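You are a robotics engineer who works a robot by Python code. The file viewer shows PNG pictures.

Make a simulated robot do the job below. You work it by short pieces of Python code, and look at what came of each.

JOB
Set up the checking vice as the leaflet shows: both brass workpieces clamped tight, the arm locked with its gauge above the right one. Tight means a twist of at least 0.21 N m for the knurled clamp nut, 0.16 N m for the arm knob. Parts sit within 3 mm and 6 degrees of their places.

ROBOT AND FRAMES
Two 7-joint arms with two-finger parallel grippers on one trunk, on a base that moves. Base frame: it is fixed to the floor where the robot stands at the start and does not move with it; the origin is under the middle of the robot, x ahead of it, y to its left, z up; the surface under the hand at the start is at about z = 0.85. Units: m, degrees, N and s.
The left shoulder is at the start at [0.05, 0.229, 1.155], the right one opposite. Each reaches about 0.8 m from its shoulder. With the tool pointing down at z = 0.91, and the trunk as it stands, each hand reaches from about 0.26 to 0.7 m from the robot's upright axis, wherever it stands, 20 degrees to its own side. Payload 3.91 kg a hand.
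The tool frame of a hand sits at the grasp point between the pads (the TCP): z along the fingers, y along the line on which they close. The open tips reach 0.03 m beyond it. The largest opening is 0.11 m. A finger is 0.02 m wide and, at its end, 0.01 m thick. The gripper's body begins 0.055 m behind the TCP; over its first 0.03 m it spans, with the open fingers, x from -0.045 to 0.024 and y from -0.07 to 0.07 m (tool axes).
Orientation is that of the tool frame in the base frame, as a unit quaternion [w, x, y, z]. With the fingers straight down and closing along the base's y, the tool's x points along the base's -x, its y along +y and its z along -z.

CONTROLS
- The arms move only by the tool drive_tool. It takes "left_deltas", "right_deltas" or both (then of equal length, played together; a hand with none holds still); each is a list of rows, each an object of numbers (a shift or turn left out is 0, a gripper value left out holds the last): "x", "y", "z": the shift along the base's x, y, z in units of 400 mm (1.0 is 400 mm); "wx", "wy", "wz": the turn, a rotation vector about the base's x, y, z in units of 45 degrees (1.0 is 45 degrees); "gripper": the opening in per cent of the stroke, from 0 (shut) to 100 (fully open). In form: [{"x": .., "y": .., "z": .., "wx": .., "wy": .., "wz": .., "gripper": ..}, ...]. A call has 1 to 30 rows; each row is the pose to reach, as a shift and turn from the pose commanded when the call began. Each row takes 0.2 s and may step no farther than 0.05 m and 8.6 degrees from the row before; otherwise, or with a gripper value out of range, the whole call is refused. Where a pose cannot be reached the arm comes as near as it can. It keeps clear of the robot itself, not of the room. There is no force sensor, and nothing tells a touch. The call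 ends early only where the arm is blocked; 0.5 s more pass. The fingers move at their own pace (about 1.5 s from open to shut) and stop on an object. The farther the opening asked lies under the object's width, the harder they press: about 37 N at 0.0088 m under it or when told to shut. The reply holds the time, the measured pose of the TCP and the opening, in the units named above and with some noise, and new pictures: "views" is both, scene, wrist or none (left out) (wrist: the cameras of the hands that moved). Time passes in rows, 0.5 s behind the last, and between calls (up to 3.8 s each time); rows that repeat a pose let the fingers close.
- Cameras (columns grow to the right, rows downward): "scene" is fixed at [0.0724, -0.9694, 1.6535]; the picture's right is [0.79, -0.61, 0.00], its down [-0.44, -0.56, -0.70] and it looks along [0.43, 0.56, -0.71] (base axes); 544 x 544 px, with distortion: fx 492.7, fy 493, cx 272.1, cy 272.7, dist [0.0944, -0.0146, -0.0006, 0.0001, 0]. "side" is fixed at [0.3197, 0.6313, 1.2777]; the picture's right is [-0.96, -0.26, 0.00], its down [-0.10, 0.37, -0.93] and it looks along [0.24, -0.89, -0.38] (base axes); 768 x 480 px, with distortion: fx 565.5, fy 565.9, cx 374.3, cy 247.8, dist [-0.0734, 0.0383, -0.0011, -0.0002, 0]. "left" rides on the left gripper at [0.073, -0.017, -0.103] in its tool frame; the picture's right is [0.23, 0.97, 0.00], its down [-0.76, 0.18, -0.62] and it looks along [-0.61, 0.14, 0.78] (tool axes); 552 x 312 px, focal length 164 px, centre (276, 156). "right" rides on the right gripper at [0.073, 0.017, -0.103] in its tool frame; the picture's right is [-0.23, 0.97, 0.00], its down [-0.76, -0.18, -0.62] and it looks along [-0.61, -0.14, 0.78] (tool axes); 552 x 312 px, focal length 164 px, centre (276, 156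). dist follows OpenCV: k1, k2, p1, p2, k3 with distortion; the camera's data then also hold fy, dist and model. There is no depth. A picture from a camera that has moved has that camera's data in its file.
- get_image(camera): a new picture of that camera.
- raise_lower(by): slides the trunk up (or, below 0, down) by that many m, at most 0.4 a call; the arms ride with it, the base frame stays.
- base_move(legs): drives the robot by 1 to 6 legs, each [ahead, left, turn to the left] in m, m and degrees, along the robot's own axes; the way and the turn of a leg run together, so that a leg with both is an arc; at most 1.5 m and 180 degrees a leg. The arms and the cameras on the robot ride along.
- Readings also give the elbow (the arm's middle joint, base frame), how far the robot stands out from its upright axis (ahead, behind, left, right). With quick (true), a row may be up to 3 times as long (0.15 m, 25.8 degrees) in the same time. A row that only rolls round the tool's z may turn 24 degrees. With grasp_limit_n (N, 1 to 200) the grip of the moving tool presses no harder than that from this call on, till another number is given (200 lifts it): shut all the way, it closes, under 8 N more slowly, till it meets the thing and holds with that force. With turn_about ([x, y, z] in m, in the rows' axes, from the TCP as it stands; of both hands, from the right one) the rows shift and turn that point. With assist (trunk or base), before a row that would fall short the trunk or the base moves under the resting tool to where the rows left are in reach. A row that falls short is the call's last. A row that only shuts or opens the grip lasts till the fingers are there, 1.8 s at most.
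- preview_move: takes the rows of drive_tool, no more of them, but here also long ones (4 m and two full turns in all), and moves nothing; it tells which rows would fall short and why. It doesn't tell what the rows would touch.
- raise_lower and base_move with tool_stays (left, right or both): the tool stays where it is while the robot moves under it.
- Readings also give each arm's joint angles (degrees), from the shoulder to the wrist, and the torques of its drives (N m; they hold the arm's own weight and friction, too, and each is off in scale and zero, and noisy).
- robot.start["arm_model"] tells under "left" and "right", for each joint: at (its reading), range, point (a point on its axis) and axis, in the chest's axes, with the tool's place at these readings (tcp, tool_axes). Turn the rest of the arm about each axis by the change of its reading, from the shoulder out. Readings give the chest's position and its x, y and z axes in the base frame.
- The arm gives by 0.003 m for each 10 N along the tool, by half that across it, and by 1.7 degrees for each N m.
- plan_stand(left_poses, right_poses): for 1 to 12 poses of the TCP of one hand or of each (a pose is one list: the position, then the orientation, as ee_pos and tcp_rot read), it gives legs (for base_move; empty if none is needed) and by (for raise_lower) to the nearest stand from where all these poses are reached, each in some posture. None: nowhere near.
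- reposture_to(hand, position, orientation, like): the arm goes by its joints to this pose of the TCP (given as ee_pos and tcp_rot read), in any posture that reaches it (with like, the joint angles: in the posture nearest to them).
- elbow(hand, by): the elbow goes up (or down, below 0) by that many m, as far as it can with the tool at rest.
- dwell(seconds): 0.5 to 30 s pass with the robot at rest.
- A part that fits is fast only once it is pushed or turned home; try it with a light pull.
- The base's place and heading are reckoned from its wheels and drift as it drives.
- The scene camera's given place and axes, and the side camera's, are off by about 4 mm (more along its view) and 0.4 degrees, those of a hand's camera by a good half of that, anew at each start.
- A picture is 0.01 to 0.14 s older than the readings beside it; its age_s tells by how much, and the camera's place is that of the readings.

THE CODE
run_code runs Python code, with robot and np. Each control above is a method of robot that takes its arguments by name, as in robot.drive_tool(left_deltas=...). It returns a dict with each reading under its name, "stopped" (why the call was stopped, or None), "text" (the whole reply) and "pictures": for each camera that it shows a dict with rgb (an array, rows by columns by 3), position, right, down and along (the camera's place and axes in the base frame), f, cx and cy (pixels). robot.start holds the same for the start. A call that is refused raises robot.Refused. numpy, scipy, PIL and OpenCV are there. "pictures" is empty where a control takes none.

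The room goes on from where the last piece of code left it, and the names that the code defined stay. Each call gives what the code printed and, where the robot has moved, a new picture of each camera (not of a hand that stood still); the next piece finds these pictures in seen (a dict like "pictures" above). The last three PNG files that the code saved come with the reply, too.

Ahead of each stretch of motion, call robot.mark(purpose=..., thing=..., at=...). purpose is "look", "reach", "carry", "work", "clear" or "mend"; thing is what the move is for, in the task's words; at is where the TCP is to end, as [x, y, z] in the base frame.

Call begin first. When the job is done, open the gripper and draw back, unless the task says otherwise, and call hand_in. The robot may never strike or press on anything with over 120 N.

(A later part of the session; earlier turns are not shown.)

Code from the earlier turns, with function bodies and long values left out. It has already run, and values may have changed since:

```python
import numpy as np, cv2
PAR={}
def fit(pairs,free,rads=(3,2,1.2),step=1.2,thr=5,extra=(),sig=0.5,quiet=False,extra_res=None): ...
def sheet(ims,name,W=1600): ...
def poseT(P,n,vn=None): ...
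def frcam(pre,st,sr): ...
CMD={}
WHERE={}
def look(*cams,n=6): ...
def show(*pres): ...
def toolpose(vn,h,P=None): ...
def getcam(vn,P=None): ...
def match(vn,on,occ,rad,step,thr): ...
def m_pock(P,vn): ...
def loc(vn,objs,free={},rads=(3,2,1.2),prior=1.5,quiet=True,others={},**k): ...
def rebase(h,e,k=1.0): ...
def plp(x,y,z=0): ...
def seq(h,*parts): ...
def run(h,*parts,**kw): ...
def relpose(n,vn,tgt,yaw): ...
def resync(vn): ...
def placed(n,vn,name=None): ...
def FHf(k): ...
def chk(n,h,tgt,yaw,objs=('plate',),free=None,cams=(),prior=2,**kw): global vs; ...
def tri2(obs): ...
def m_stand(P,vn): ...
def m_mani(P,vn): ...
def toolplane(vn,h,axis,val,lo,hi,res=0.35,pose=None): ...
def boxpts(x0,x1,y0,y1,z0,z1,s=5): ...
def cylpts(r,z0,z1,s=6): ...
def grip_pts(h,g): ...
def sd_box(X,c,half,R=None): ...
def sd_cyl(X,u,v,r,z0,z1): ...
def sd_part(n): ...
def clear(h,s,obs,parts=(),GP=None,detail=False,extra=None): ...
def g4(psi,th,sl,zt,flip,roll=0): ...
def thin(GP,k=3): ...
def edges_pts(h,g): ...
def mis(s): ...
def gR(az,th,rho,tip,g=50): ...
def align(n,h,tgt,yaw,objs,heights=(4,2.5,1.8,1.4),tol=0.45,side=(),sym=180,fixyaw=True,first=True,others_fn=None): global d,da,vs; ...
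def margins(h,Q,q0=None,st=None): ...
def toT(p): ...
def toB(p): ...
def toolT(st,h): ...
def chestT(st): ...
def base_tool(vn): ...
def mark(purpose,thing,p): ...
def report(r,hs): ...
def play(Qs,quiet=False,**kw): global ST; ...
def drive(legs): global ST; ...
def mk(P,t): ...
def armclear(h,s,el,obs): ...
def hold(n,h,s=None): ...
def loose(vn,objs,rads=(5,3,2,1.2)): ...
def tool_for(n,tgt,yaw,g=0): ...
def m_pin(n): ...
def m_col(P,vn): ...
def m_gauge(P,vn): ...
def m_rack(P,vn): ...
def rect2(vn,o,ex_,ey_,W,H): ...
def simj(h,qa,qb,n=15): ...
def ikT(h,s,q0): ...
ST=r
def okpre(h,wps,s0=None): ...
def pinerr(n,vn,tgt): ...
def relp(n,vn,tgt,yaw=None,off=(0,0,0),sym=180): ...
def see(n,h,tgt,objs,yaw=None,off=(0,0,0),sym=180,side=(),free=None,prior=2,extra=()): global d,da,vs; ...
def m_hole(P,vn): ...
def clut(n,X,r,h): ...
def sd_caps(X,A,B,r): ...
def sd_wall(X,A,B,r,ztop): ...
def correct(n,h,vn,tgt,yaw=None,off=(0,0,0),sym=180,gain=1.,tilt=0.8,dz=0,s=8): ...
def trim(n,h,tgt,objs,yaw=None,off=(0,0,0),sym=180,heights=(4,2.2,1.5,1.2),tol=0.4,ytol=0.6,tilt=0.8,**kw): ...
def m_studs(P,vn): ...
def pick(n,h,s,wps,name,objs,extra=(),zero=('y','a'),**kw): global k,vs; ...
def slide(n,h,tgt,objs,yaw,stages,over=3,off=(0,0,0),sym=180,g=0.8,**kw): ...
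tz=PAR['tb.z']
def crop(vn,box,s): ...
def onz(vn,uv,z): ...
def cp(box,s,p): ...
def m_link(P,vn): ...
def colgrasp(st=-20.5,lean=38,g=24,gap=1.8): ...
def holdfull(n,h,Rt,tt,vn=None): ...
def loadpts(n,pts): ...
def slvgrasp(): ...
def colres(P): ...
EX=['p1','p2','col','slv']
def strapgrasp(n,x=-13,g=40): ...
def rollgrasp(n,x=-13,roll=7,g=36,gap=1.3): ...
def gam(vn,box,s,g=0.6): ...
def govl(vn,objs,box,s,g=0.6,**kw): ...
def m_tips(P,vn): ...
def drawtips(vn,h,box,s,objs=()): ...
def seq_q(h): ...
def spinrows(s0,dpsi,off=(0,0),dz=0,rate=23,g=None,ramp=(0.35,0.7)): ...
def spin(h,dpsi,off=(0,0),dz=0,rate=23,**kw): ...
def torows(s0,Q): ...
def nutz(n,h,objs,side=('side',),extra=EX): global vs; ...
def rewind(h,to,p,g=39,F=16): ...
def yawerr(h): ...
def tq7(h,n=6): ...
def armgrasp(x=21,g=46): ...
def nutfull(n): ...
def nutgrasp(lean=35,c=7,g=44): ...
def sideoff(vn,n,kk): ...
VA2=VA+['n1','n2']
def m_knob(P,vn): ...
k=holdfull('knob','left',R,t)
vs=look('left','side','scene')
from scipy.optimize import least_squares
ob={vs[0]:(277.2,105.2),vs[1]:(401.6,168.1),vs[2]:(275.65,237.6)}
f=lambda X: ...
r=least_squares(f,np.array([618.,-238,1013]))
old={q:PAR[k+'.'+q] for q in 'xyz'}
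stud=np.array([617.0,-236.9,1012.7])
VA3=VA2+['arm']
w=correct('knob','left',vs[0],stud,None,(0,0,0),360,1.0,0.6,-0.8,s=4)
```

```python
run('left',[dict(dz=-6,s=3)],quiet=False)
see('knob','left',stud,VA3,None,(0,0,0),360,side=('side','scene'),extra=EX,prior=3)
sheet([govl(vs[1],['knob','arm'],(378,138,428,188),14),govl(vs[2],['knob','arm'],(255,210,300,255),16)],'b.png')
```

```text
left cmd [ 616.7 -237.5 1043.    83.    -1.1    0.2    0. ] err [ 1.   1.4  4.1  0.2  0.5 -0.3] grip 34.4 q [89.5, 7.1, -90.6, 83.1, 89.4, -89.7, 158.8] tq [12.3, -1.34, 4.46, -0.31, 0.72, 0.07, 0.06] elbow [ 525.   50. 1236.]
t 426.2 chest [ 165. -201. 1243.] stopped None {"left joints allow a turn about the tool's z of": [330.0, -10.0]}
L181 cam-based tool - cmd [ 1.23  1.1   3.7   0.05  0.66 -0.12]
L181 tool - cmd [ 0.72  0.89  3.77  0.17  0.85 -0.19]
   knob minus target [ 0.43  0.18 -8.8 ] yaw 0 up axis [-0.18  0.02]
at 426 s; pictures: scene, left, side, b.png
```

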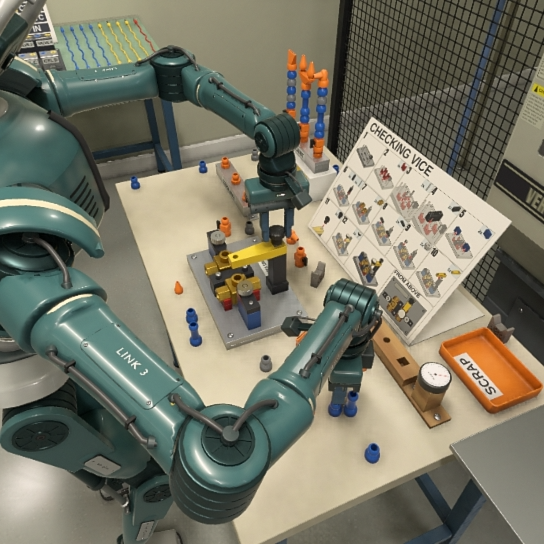

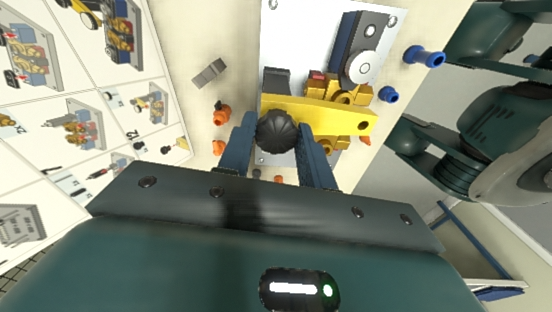

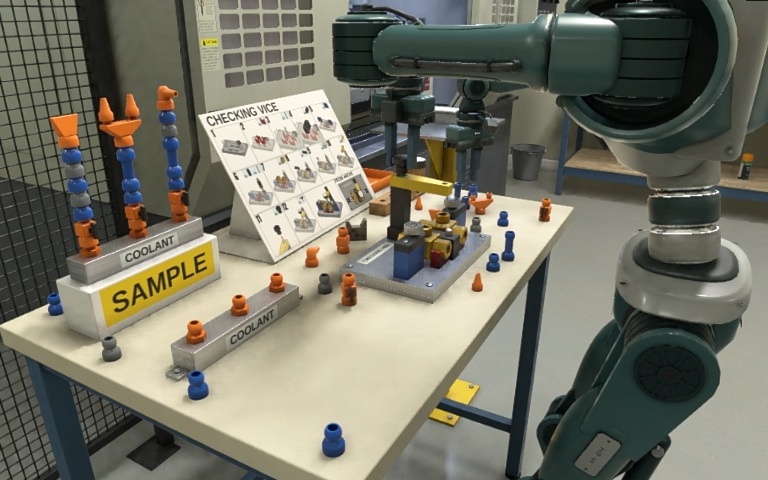

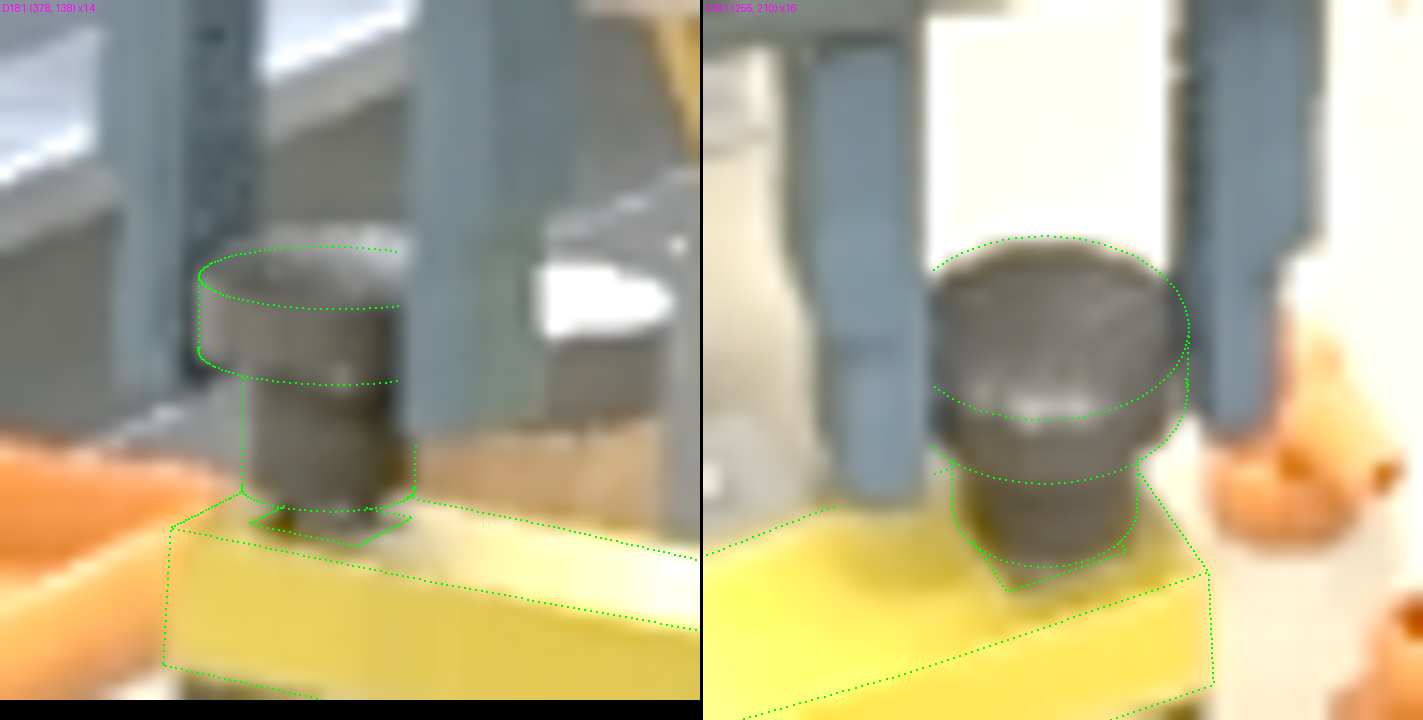

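```python
mark('work','black arm knob',CMD['left'])
s=CMD['left'].copy(); s[4]=-0.7; s[5]=0.05; s[0]+=0.1; s[1]+=0.2
Q=spinrows(s,-326,(0.2,0),-0.3,23.5); Q[0,4]=-0.9
t=robot.preview_move(left_deltas=torows(CMD['left'],Q))['text']; print(t); assert t.startswith('every row')
play({'left':Q})
see('knob','left',stud,VA3,None,(0,0,0),360,side=('side','scene'),extra=EX,prior=3)
sheet([govl(vs[1],['knob','arm'],(378,138,428,188),14),govl(vs[2],['knob','arm'],(255,210,300,255),16)],'b.png')
```

```text
every row is in reach
left cmd [ 616.7 -237.4 1042.7 -243.    -0.7    0.     0. ] err [ 1.  -1.   3.4  0.1  0.5 -0.3] grip 34.4 q [89.9, 7.1, -91.0, 83.3, 89.8, -89.3, -167.1] tq [12.77, -0.88, 5.03, -0.54, 0.82, 0.08, -0.04] elbow [ 524.   46. 1240.]
t 429.8 chest [ 165. -202. 1243.] stopped None {"left joints allow a turn about the tool's z of": [0.0, -340.0]}
L182 cam-based tool - cmd [ 1.58 -0.42  3.09  0.    0.52 -0.14]
L182 tool - cmd [ 0.09 -0.05  3.24  0.75  0.95 -0.14]
   knob minus target [ 0.05 -0.82 -9.63] yaw 0 up axis [-0.45  0.27]
at 430 s; pictures: scene, left, side, b.png
```

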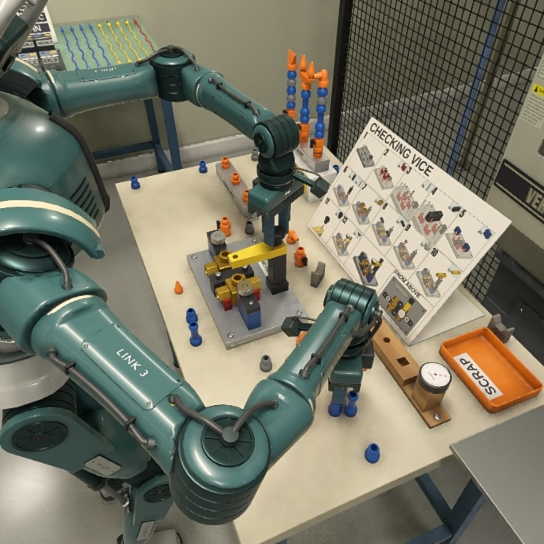

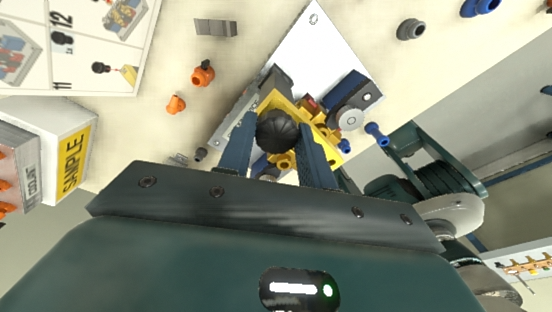

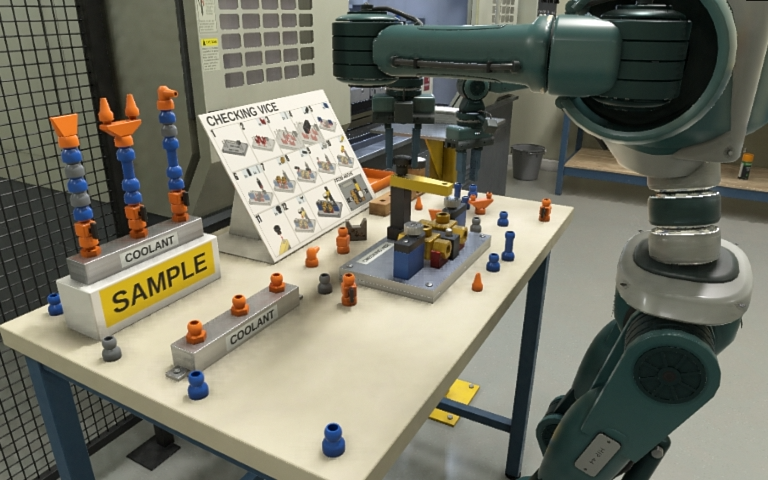

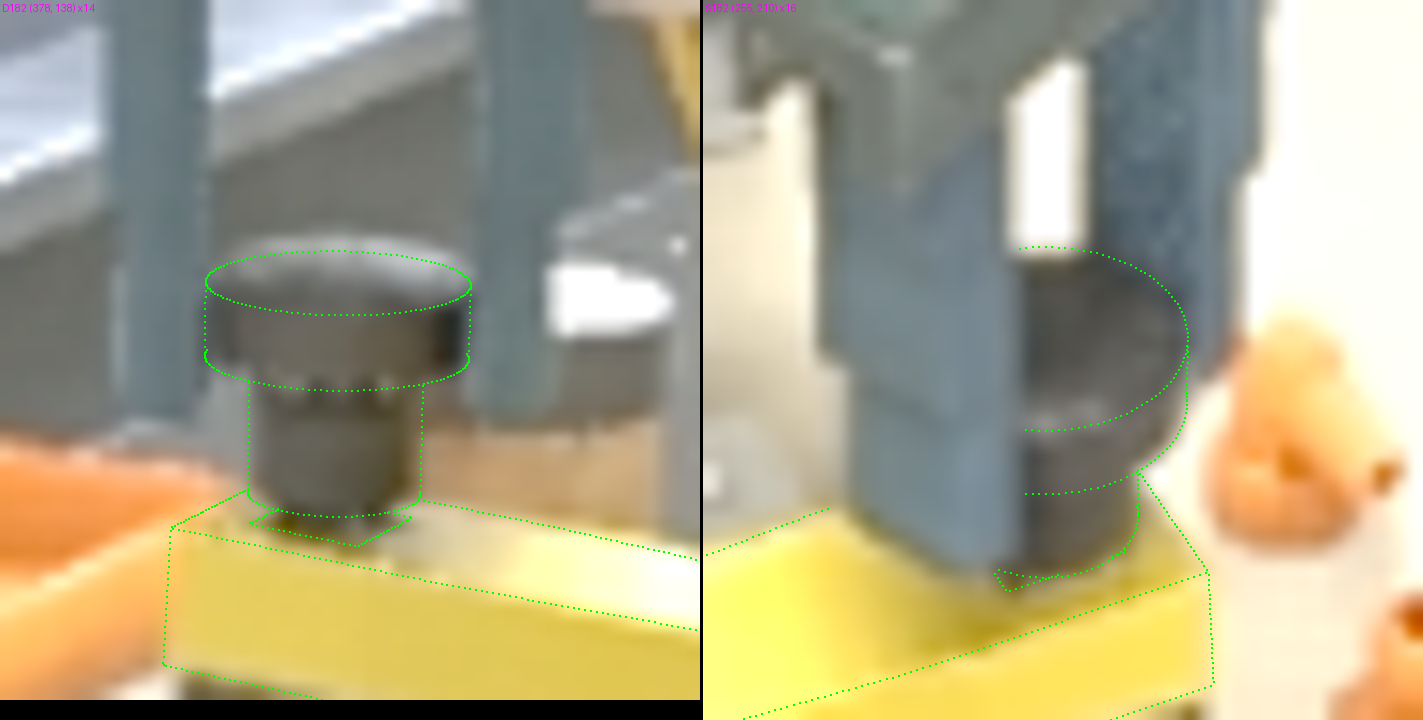

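```python
placed('knob',vs[0]); PAR['knobp.a']=0
def kz():
    global vs
    vs=look('left','side','scene')
    loc(vs[0],VA2+['arm','knob'],{'knobp.z':1.5,'knobp.u':0.7,'knobp.v':0.7,'armp.ty':1,'armp.z':0.7,'armp.u':0.5,'armp.v':0.5,'armp.a':0.7},prior=3,extra=EX,others={v_:['knob','arm'] for v_ in vs[1:]})
    R,t=toolpose(vs[0],'left'); o=R.T@(np.array([PAR['knobp.u'],PAR['knobp.v'],tz+PAR['knobp.z']])-t)
    print('   knob (%.2f,%.2f,%.2f) in tool %s | arm u %.2f v %.2f top %.2f ty %.2f yaw %.2f | tq7 %.2f grip %.1f yawerr %.2f'%(PAR['knobp.u'],PAR['knobp.v'],tz+PAR['knobp.z'],o.round(2),PAR['armp.u'],PAR['armp.v'],tz+PAR['armp.z']+PAR['AR.H'],PAR['armp.ty'],PAR['armp.a'],tq7('left'),ST['left_grip_width']*1000,yawerr('left')))
    return o
o=kz()
p=CMD['left'][:3].copy(); p[2]=1043.2
rewind('left',83,p,g=46,F=16)
o=kz()
spin('left',-326,(0.2,0),-1.1,rate=23.5)
o=kz()
sheet([govl(vs[1],['knob','arm'],(378,138,458,208),9),govl(vs[2],['knob','arm'],(225,210,300,280),10)],'b.png')
```

```text
knobp: u=617.05 v=-237.72 z=153.11 a=37.77
L183 cam-based tool - cmd [ 1.58 -0.42  3.09  0.    0.52 -0.14]
L183 tool - cmd [ 0.26 -0.63  3.32  0.66  0.79 -0.17]
   knob (617.20,-238.46,1003.65) in tool [ 0.48  0.08 42.33] | arm u 618.05 v -237.62 top 999.50 ty 2.90 yaw 179.60 | tq7 -0.04 grip 34.4 yawerr 0.07
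L184 cam-based tool - cmd [ 0.74 -0.34 -0.15  0.17  0.68  0.19]
L184 tool - cmd [ 0.24 -0.91  0.79  0.23  0.81  0.09]
   knob (617.00,-237.28,1003.40) in tool [-1.06 -0.07 40.59] | arm u 617.58 v -236.98 top 999.63 ty 3.05 yaw 179.71 | tq7 0.00 grip 34.7 yawerr 0.21
left cmd [ 616.6 -237.4 1042.1 -243.    -0.7    0.     0. ] err [ 1.   0.1  0.9 -0.1  0.6 -0.2] grip 34.9 q [89.4, 7.2, -90.7, 83.3, 89.3, -89.4, -167.3] tq [15.09, -0.3, 6.84, -0.2, 0.99, 0.27, -0.04] elbow [ 525.   47. 1239.]
t 438.4 chest [ 165. -202. 1243.] stopped None {"left joints allow a turn about the tool's z of": [0.0, -340.0]}
L185 cam-based tool - cmd [ 1.59 -0.03  0.3  -0.26  0.52 -0.17]
L185 tool - cmd [ 0.77 -0.81  1.4   0.49  0.59 -0.33]
   knob (617.14,-237.62,1002.98) in tool [-0.51  0.12 40.51] | arm u 617.83 v -236.82 top 999.64 ty 3.15 yaw 179.89 | tq7 -0.04 grip 34.9 yawerr -0.10
at 438 s; pictures: scene, side, b.png
```

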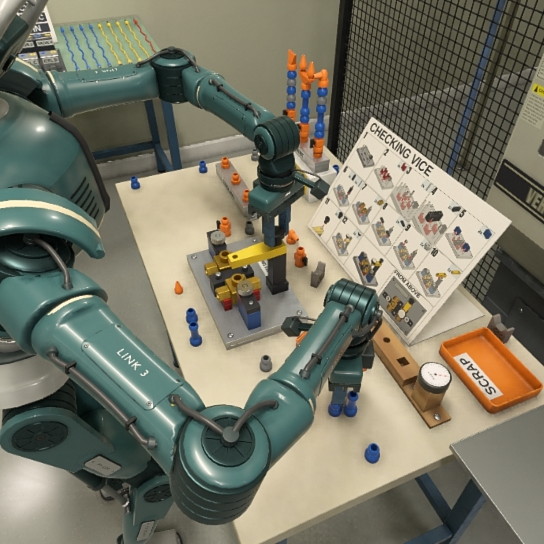

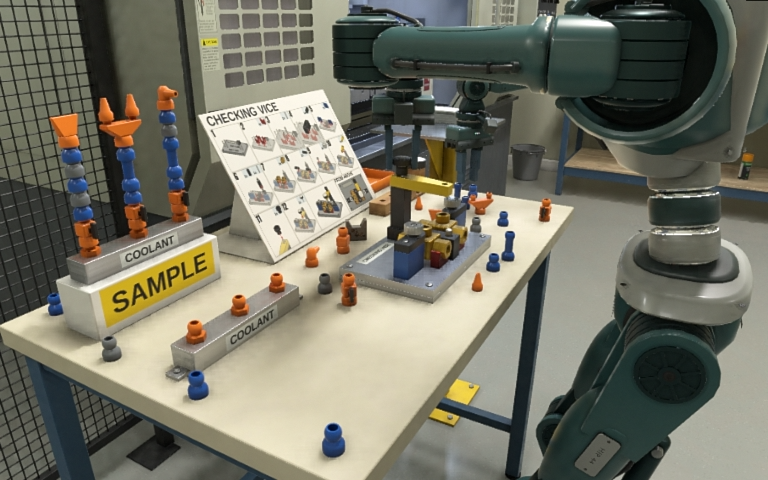

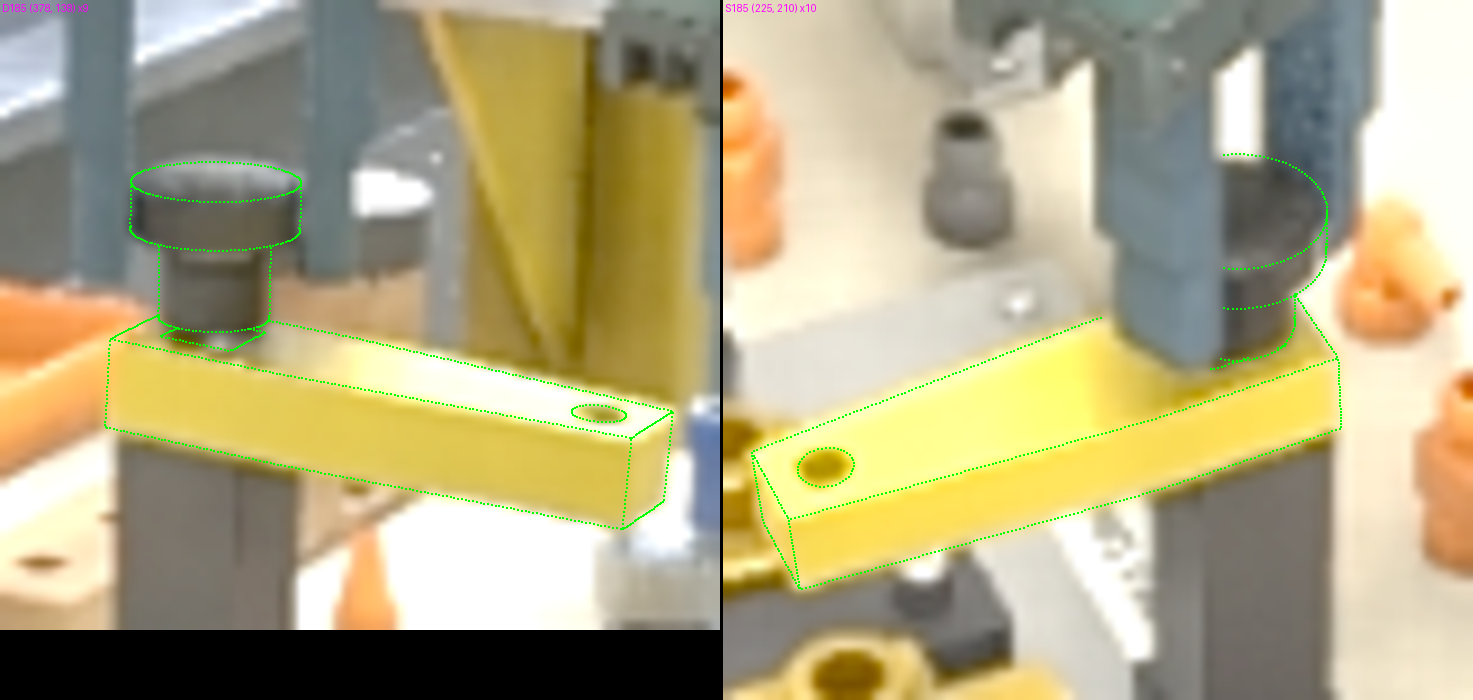

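```python
for i in range(2):
    p=CMD['left'][:3].copy(); p[1]=-237.0
    rewind('left',83,p,g=46,F=16)
    spin('left',-326,(0,0),-1.0,rate=23.5)
    o=kz()
    if tq7('left')<-0.11: break
sheet([govl(vs[1],['knob','arm'],(378,138,458,208),9),govl(vs[2],['knob','arm'],(225,210,300,280),10)],'b.png')
sheet([govl(v_,['knob'],(380,145,425,190),11,draw=False) for v_ in ('D183','D185',vs[1])],'c.png')
```

```text
left cmd [ 616.6 -237.  1041.1 -243.    -0.7    0.     0. ] err [ 0.5  0.8  2.3  0.1  0.5 -0.5] grip 35.1 q [89.9, 7.3, -91.3, 83.4, 89.8, -88.9, -167.2] tq [14.0, -0.2, 5.91, -0.27, 0.81, 0.31, -0.06] elbow [ 524.   52. 1241.]
t 446.9 chest [ 165. -202. 1242.] stopped None {"left joints allow a turn about the tool's z of": [0.0, -340.0]}
L186 cam-based tool - cmd [ 1.12  0.89  1.82 -0.14  0.64 -0.21]
L186 tool - cmd [ 0.57 -0.11  2.18  0.08  0.8  -0.26]
   knob (617.46,-237.54,1001.07) in tool [ 0.46  0.07 42.21] | arm u 618.21 v -237.08 top 999.57 ty 2.88 yaw 179.47 | tq7 -0.06 grip 35.1 yawerr 0.06
left cmd [ 616.6 -237.  1040.1 -243.    -0.7    0.     0. ] err [-0.9  1.5  2.3  0.1  0.7 -0.8] grip 34.8 q [90.2, 7.4, -91.7, 84.1, 89.8, -88.4, -166.6] tq [14.16, -0.85, 6.36, 0.11, 1.07, 0.38, -0.05] elbow [ 525.   49. 1240.]
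t 455.5 chest [ 165. -201. 1241.] stopped None {"left joints allow a turn about the tool's z of": [0.0, -340.0]}
L187 cam-based tool - cmd [ 0.19  1.5   2.37 -0.1   0.64 -0.52]
L187 tool - cmd [-0.16 -0.08  2.31  0.41  0.9  -0.47]
   knob (617.00,-237.69,1000.35) in tool [ 0.67  0.07 42.06] | arm u 617.76 v -237.38 top 999.34 ty 2.18 yaw 178.86 | tq7 -0.05 grip 34.8 yawerr 0.06
at 455 s; pictures: scene, side, b.png, c.png
```

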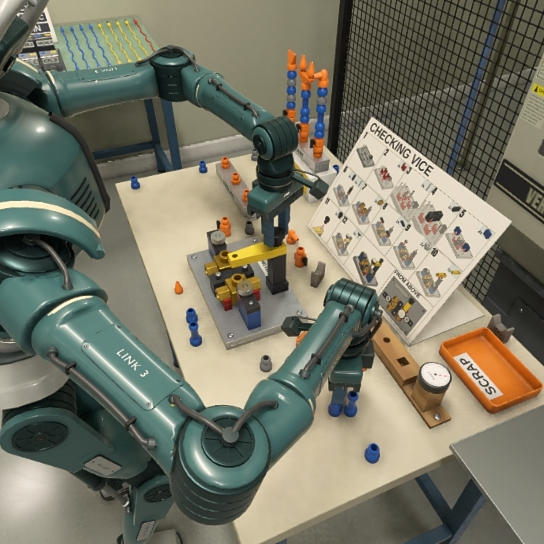

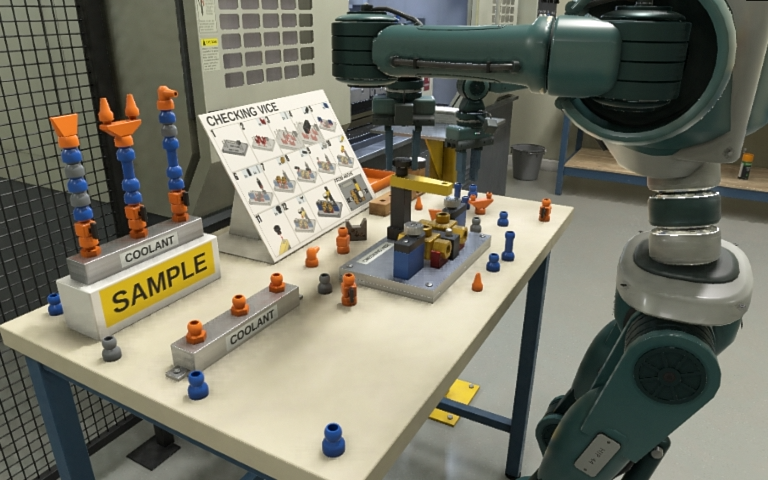

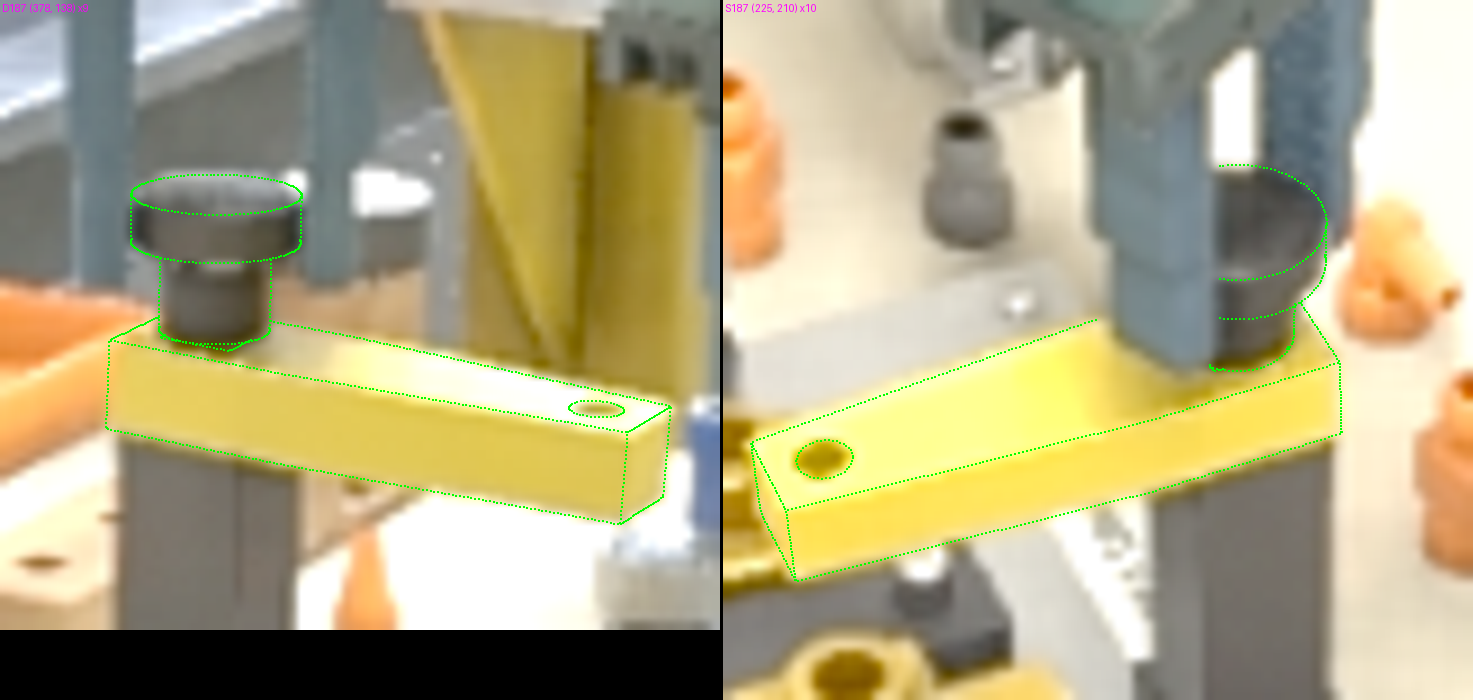

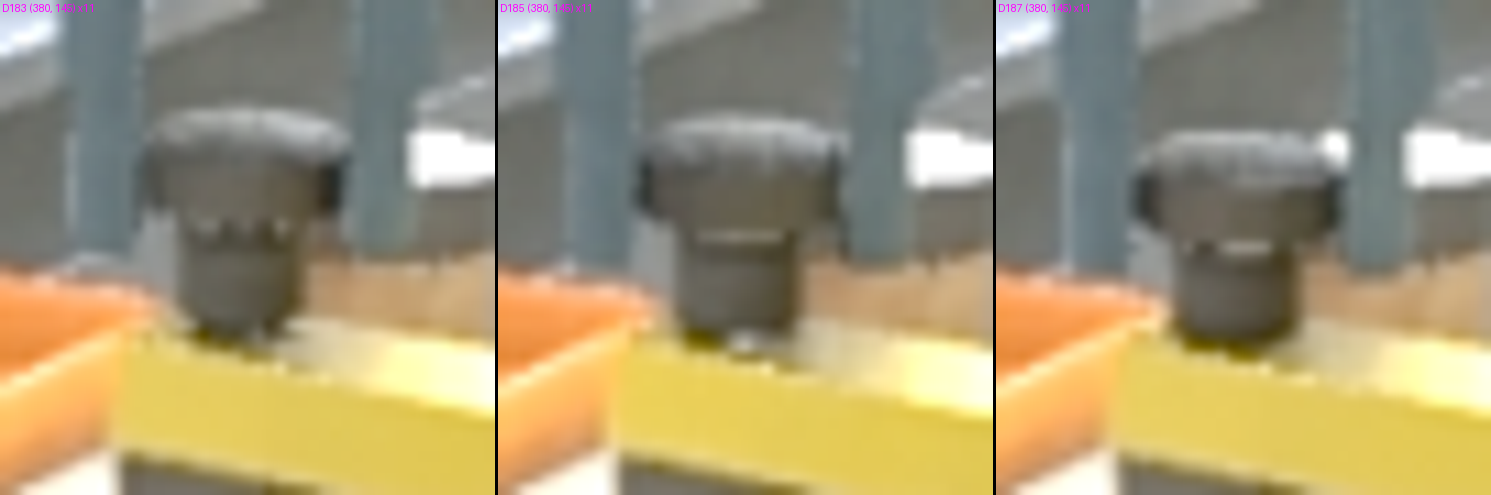

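```python
p=CMD['left'][:3].copy(); p[0]=617.0; p[1]=-237.3
rewind('left',83,p,g=46,F=16)
for st_ in (130,66,66,64):
    spin('left',-st_,(0,0),-st_/326*0.9,rate=23.5,quiet=True)
    print(CMD['left'][3], 'tq7',tq7('left'),'yawerr %.2f'%yawerr('left'),'grip',ST['left_grip_width'])
    if tq7('left')<-0.11: break
o=kz()
sheet([govl(vs[1],['knob','arm'],(378,138,458,208),9),govl(vs[2],['knob','arm'],(225,210,300,280),10)],'b.png')
```

```text
-46.99999999999997 tq7 -0.27 yawerr 0.35 grip 0.035
L188 cam-based tool - cmd [1.01 1.29 1.12 0.16 0.4  0.11]
L188 tool - cmd [ 0.46  1.25  1.82  0.68  0.18 -0.01]
   knob (618.30,-237.03,999.41) in tool [-0.91 -0.1  42.17] | arm u 617.55 v -237.04 top 999.07 ty 0.98 yaw 179.49 | tq7 -0.27 grip 35.0 yawerr 0.35
at 462 s; pictures: scene, left, side, b.png
```

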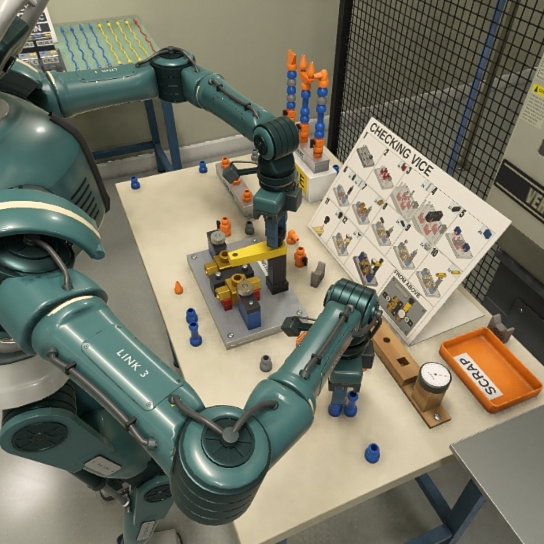

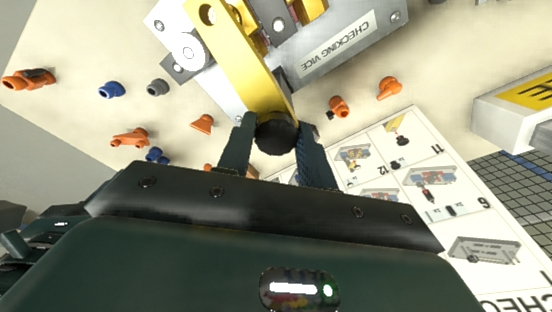

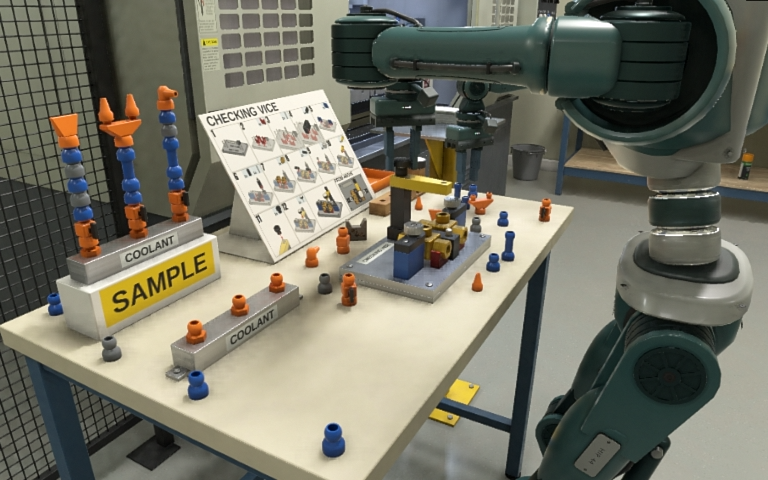

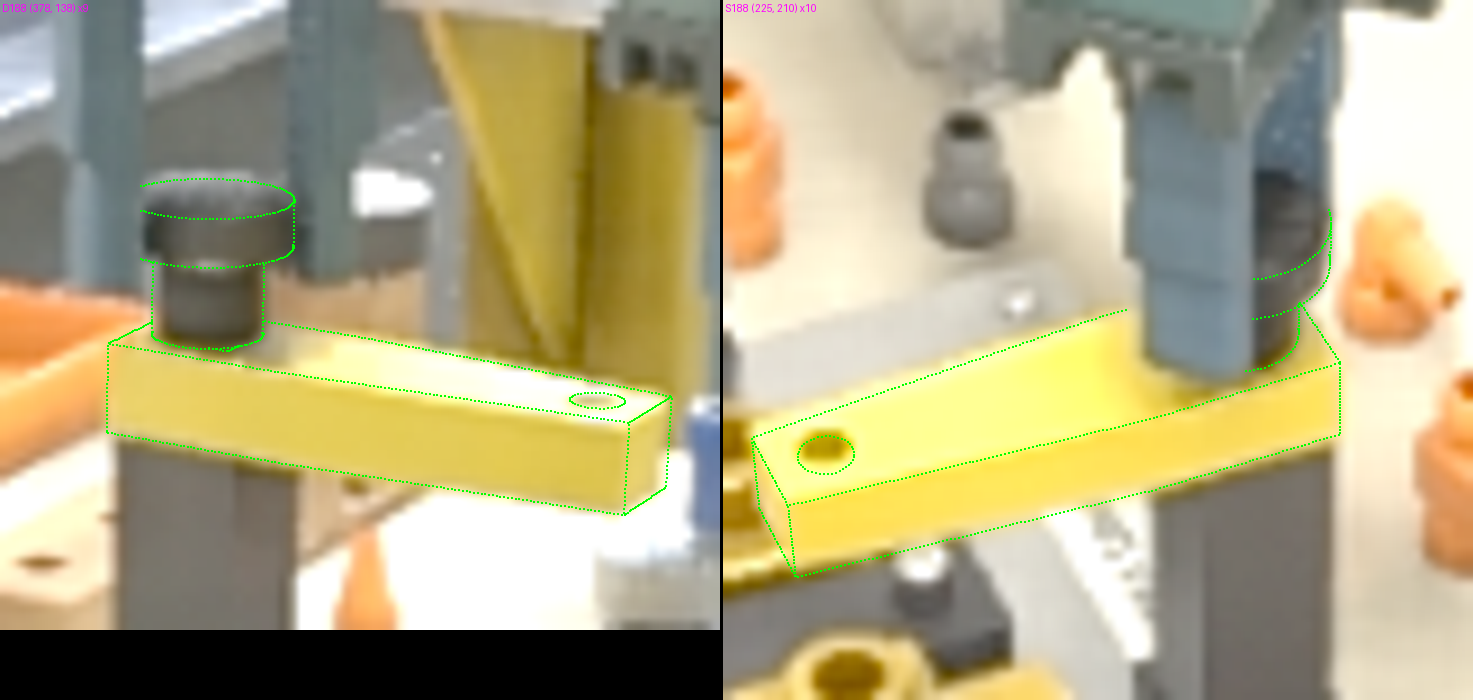

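```python
spin('left',-12,(0,0),0,rate=12,quiet=True,grasp_limit_n=27)
print(CMD['left'][3], 'tq7',tq7('left'),'yawerr %.2f'%yawerr('left'),'grip',ST['left_grip_width'])
o=kz()
sheet([govl(vs[1],['knob','arm','slv'],(378,138,458,248),7),govl(vs[2],['knob','arm','slv'],(225,210,300,300),9)],'b.png')
sheet([govl(v_,['knob'],(245,100,305,165),12,draw=False) for v_ in ('L188',vs[0])],'c.png')
```

```text
-58.99999999999997 tq7 -0.39 yawerr 0.65 grip 0.0344
L189 cam-based tool - cmd [1.17 1.28 1.57 0.55 0.42 0.15]
L189 tool - cmd [0.58 1.23 1.72 0.82 0.2  0.09]
   knob (618.42,-237.21,999.30) in tool [-1.05  0.01 42.18] | arm u 617.66 v -237.63 top 999.00 ty 0.81 yaw 177.28 | tq7 -0.39 grip 34.4 yawerr 0.65
at 463 s; pictures: scene, left, side, b.png, c.png
```

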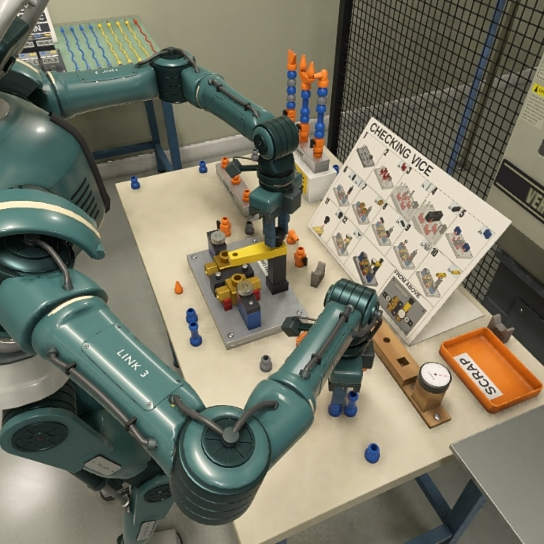

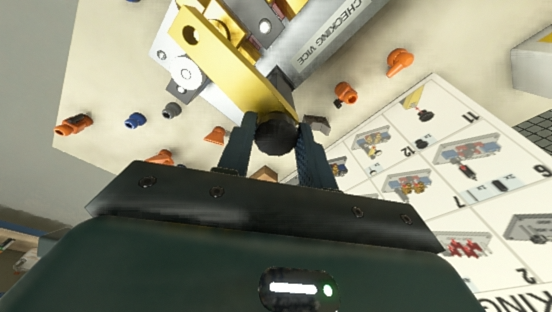

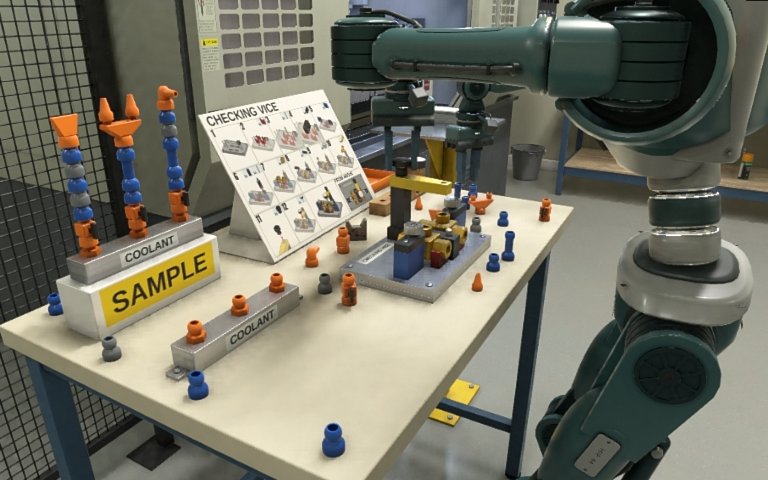

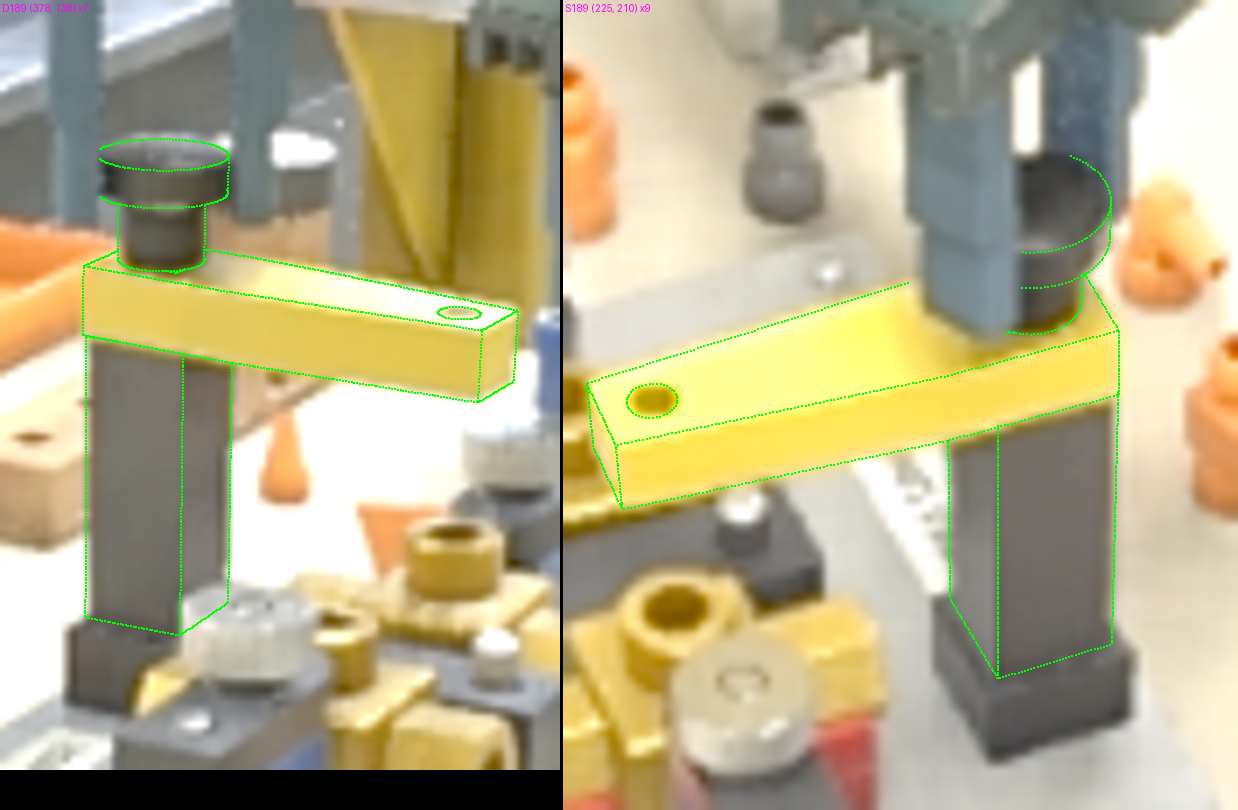

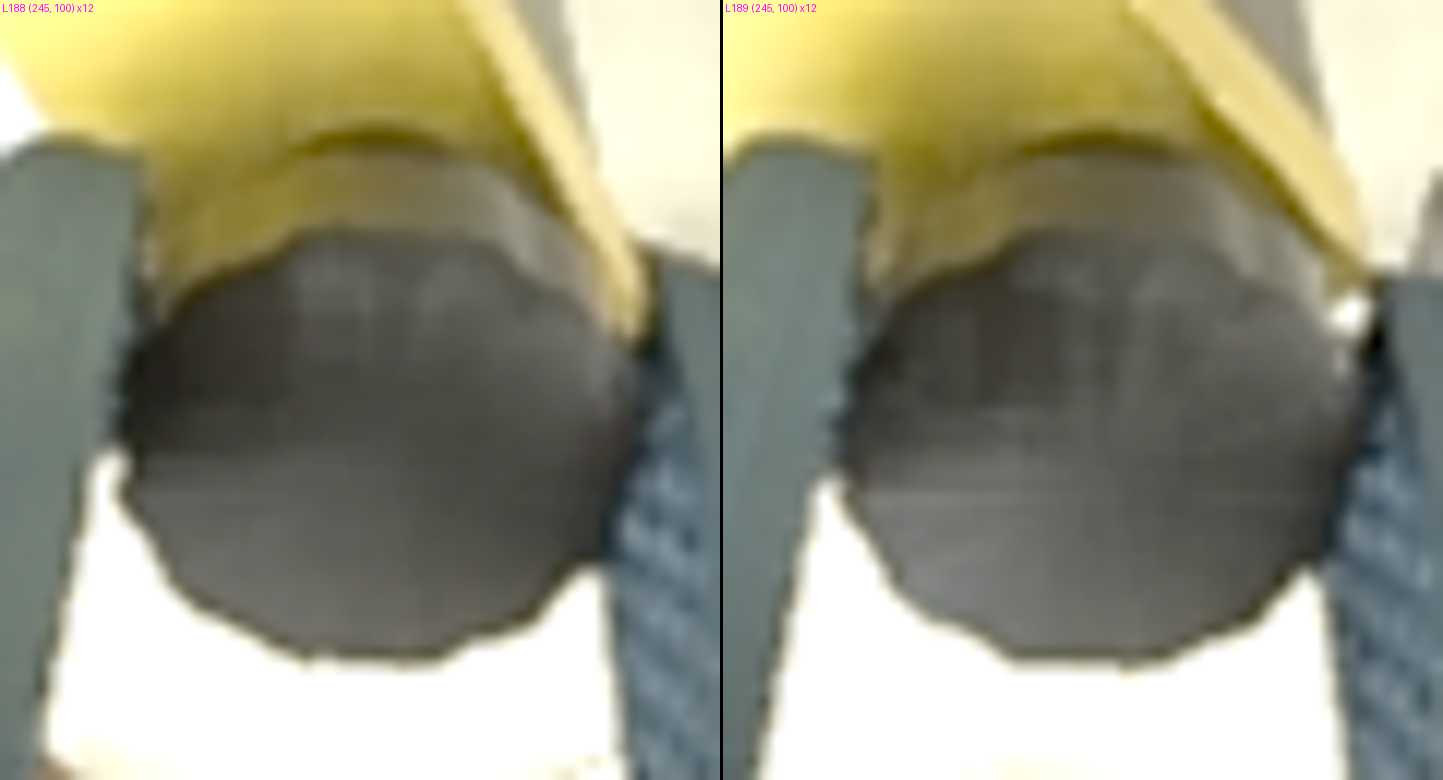

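```python
sv=dict(PAR)
for n_ in (187,188,189):
    L,D,S=['%s%d'%(c,n_) for c in 'LDS']
    PAR['armp.a']=178; PAR['armp.ty']=1.0 if n_>187 else 2.2
    for it in range(2):
        fit({L:VA2+['arm'],D:['arm'],S:['arm']},{**frcam(L,2,.1),'armp.a':3,'armp.ty':2,'armp.u':0.5,'armp.v':0.5,'armp.z':0.5},extra=EX+['knob'],quiet=it==0)
sheet([govl('L188',['arm'],(170,0,320,150),5),govl('L189',['arm'],(160,0,320,150),5)],'a.png')
show('w2p') if 'w2p.u' in PAR else print(WHERE); print(WHERE)
for w in ('w1','w2'): show(WHERE[w])
```

```text
L187/plate n582 e0.40 L187/V1 n60 e0.41 L187/V2 n18 e0.98 L187/V3 n2 e1.05 L187/V4 n14 e0.26 L187/b1 n62 e0.14 L187/b2 n159 e0.73 L187/w1 n237 e0.42 L187/w2 n272 e0.48 L187/s1 n48 e0.73 L187/s2 n210 e0.29 L187/n2 n147 e0.57 L187/arm n216 e0.32 D187/arm n352 e0.29 S187/arm n330 e0.30
L187: tx=-0.40(0.17) ty=-1.65(0.15) tz=-0.16(0.14) rx=-0.24(0.05) ry=-0.08(0.06) rz=0.49(0.04) 
armp: a=178.79(0.11) ty=2.22(0.15) u=617.73(0.14) v=-237.52(0.13) z=130.30(0.16) 
L188/plate n393 e0.24 L188/V1 n57 e0.93 L188/V2 n56 e0.97 L188/fen n96 e0.78 L188/b2 n88 e0.69 L188/w1 n89 e0.67 L188/w2 n147 e0.65 L188/s2 n125 e0.43 L188/n2 n137 e0.54 L188/arm n268 e0.24 D188/arm n355 e0.23 S188/arm n331 e0.24
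L188: tx=-0.62(0.12) ty=-0.58(0.12) tz=0.69(0.12) rx=-0.08(0.04) ry=-0.07(0.05) rz=0.54(0.03) 
armp: a=177.43(0.07) ty=0.90(0.14) u=617.73(0.11) v=-237.72(0.10) z=129.90(0.16) 
L189/plate n393 e0.20 L189/V1 n49 e0.90 L189/V2 n39 e0.33 L189/fen n104 e0.94 L189/b2 n78 e0.62 L189/w1 n58 e0.75 L189/w2 n196 e0.60 L189/s2 n111 e0.42 L189/n2 n128 e0.47 L189/arm n312 e0.20 D189/arm n357 e0.26 S189/arm n326 e0.26
L189: tx=-0.58(0.12) ty=-0.18(0.13) tz=0.05(0.14) rx=-0.20(0.05) ry=-0.06(0.05) rz=0.25(0.03) 
armp: a=176.99(0.07) ty=0.83(0.14) u=617.76(0.10) v=-237.88(0.11) z=129.91(0.16) 
w2p: u=530.54 v=-237.58 z=35.20 a=0.33
{'V1': 'V1p', 'V2': 'V2p', 'V3': 'V3p', 'V4': 'V4p', 'p1': 'p1p', 'p2': 'p2p', 'fen': 'fenp', 'b2': 'b2p', 'b1': 'b1p', 'col': 'colp', 'link': 'linkg', 'slv': 'slvp', 'w1': 'w1p', 'w2': 'w2p', 's1': 's1p', 's2': 's2p', 'n1': 'n1p', 'n2': 'n2p', 'arm': 'armp', 'knob': 'knobp'}
w1p: u=531.52 v=-159.37 z=35.20 a=-0.26
w2p: u=530.54 v=-237.58 z=35.20 a=0.33
at 463 s; pictures: a.png
```

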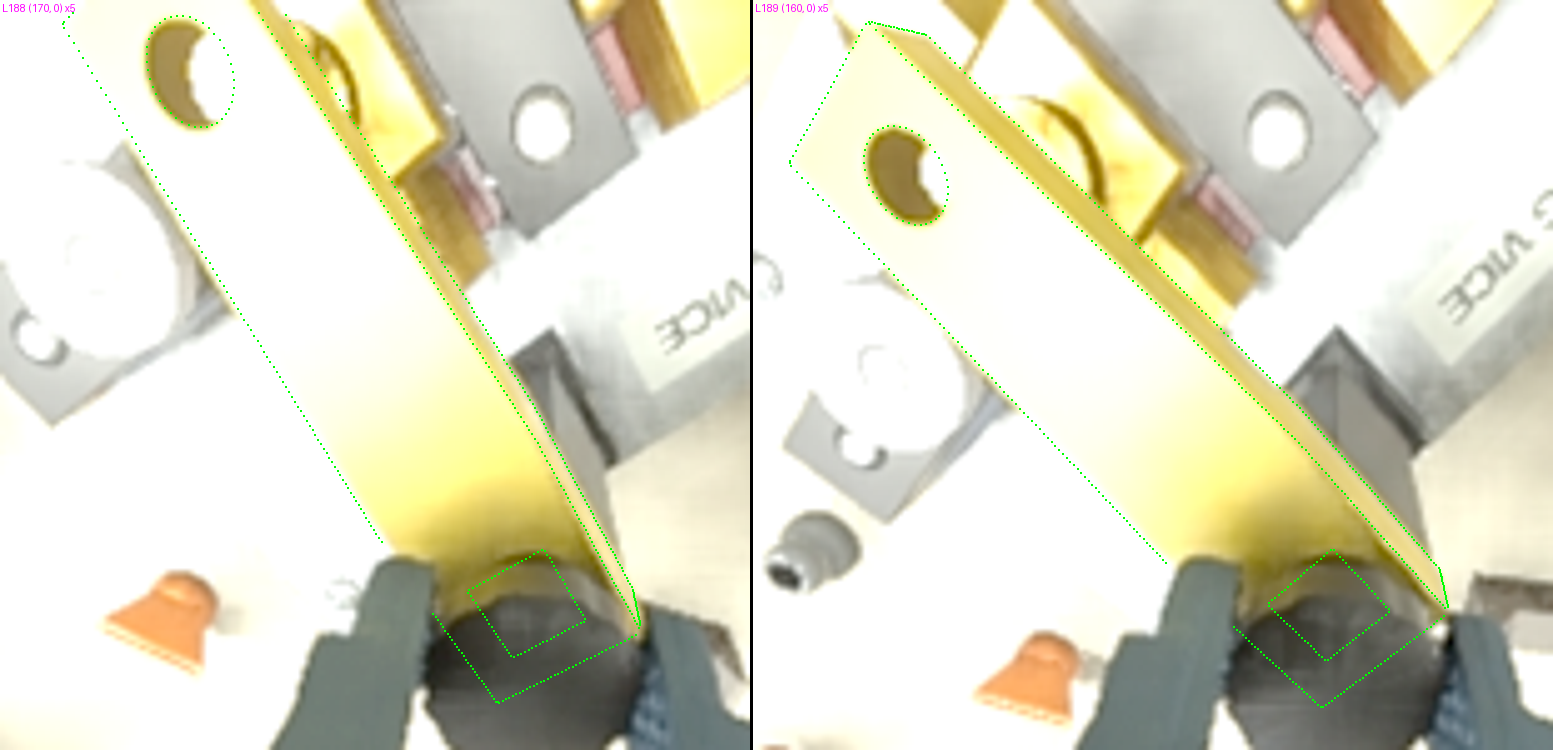

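```python
def kz2():
    global vs
    vs=look('left','side','scene'); L,D,S=vs
    for it in range(2):
        fit({L:VA2+['arm','knob'],D:['arm','knob'],S:['arm','knob']},{**frcam(L,2,.1),'armp.a':3,'armp.ty':2,'armp.u':0.5,'armp.v':0.5,'armp.z':0.5,'knobp.z':1,'knobp.u':0.7,'knobp.v':0.7},extra=EX,quiet=True)
    R,t=poseT(PAR,'arm',L); hole=t+R@np.array([PAR['AR.d'],0,PAR['AR.H']])
    print('arm yaw %.2f ty %.2f base (%.2f,%.2f,%.2f) hole %s knob z %.2f | tq7 %.2f yawerr %.2f grip %.1f'%(PAR['armp.a'],PAR['armp.ty'],*t,hole.round(2),tz+PAR['knobp.z'],tq7('left'),yawerr('left'),ST['left_grip_width']*1000))
    return hole
spin('left',2,(0,0),0,rate=12,quiet=True)
hole=kz2()
```

```text
L190 cam-based tool - cmd [ 0.91  1.04  1.43 -0.32  0.52  0.31]
arm yaw 177.07 ty 0.82 base (617.50,-237.89,979.82) hole [ 529.99 -233.3   997.72] knob z 999.38 | tq7 -0.01 yawerr -0.21 grip 34.4
at 464 s; pictures: scene, side
```

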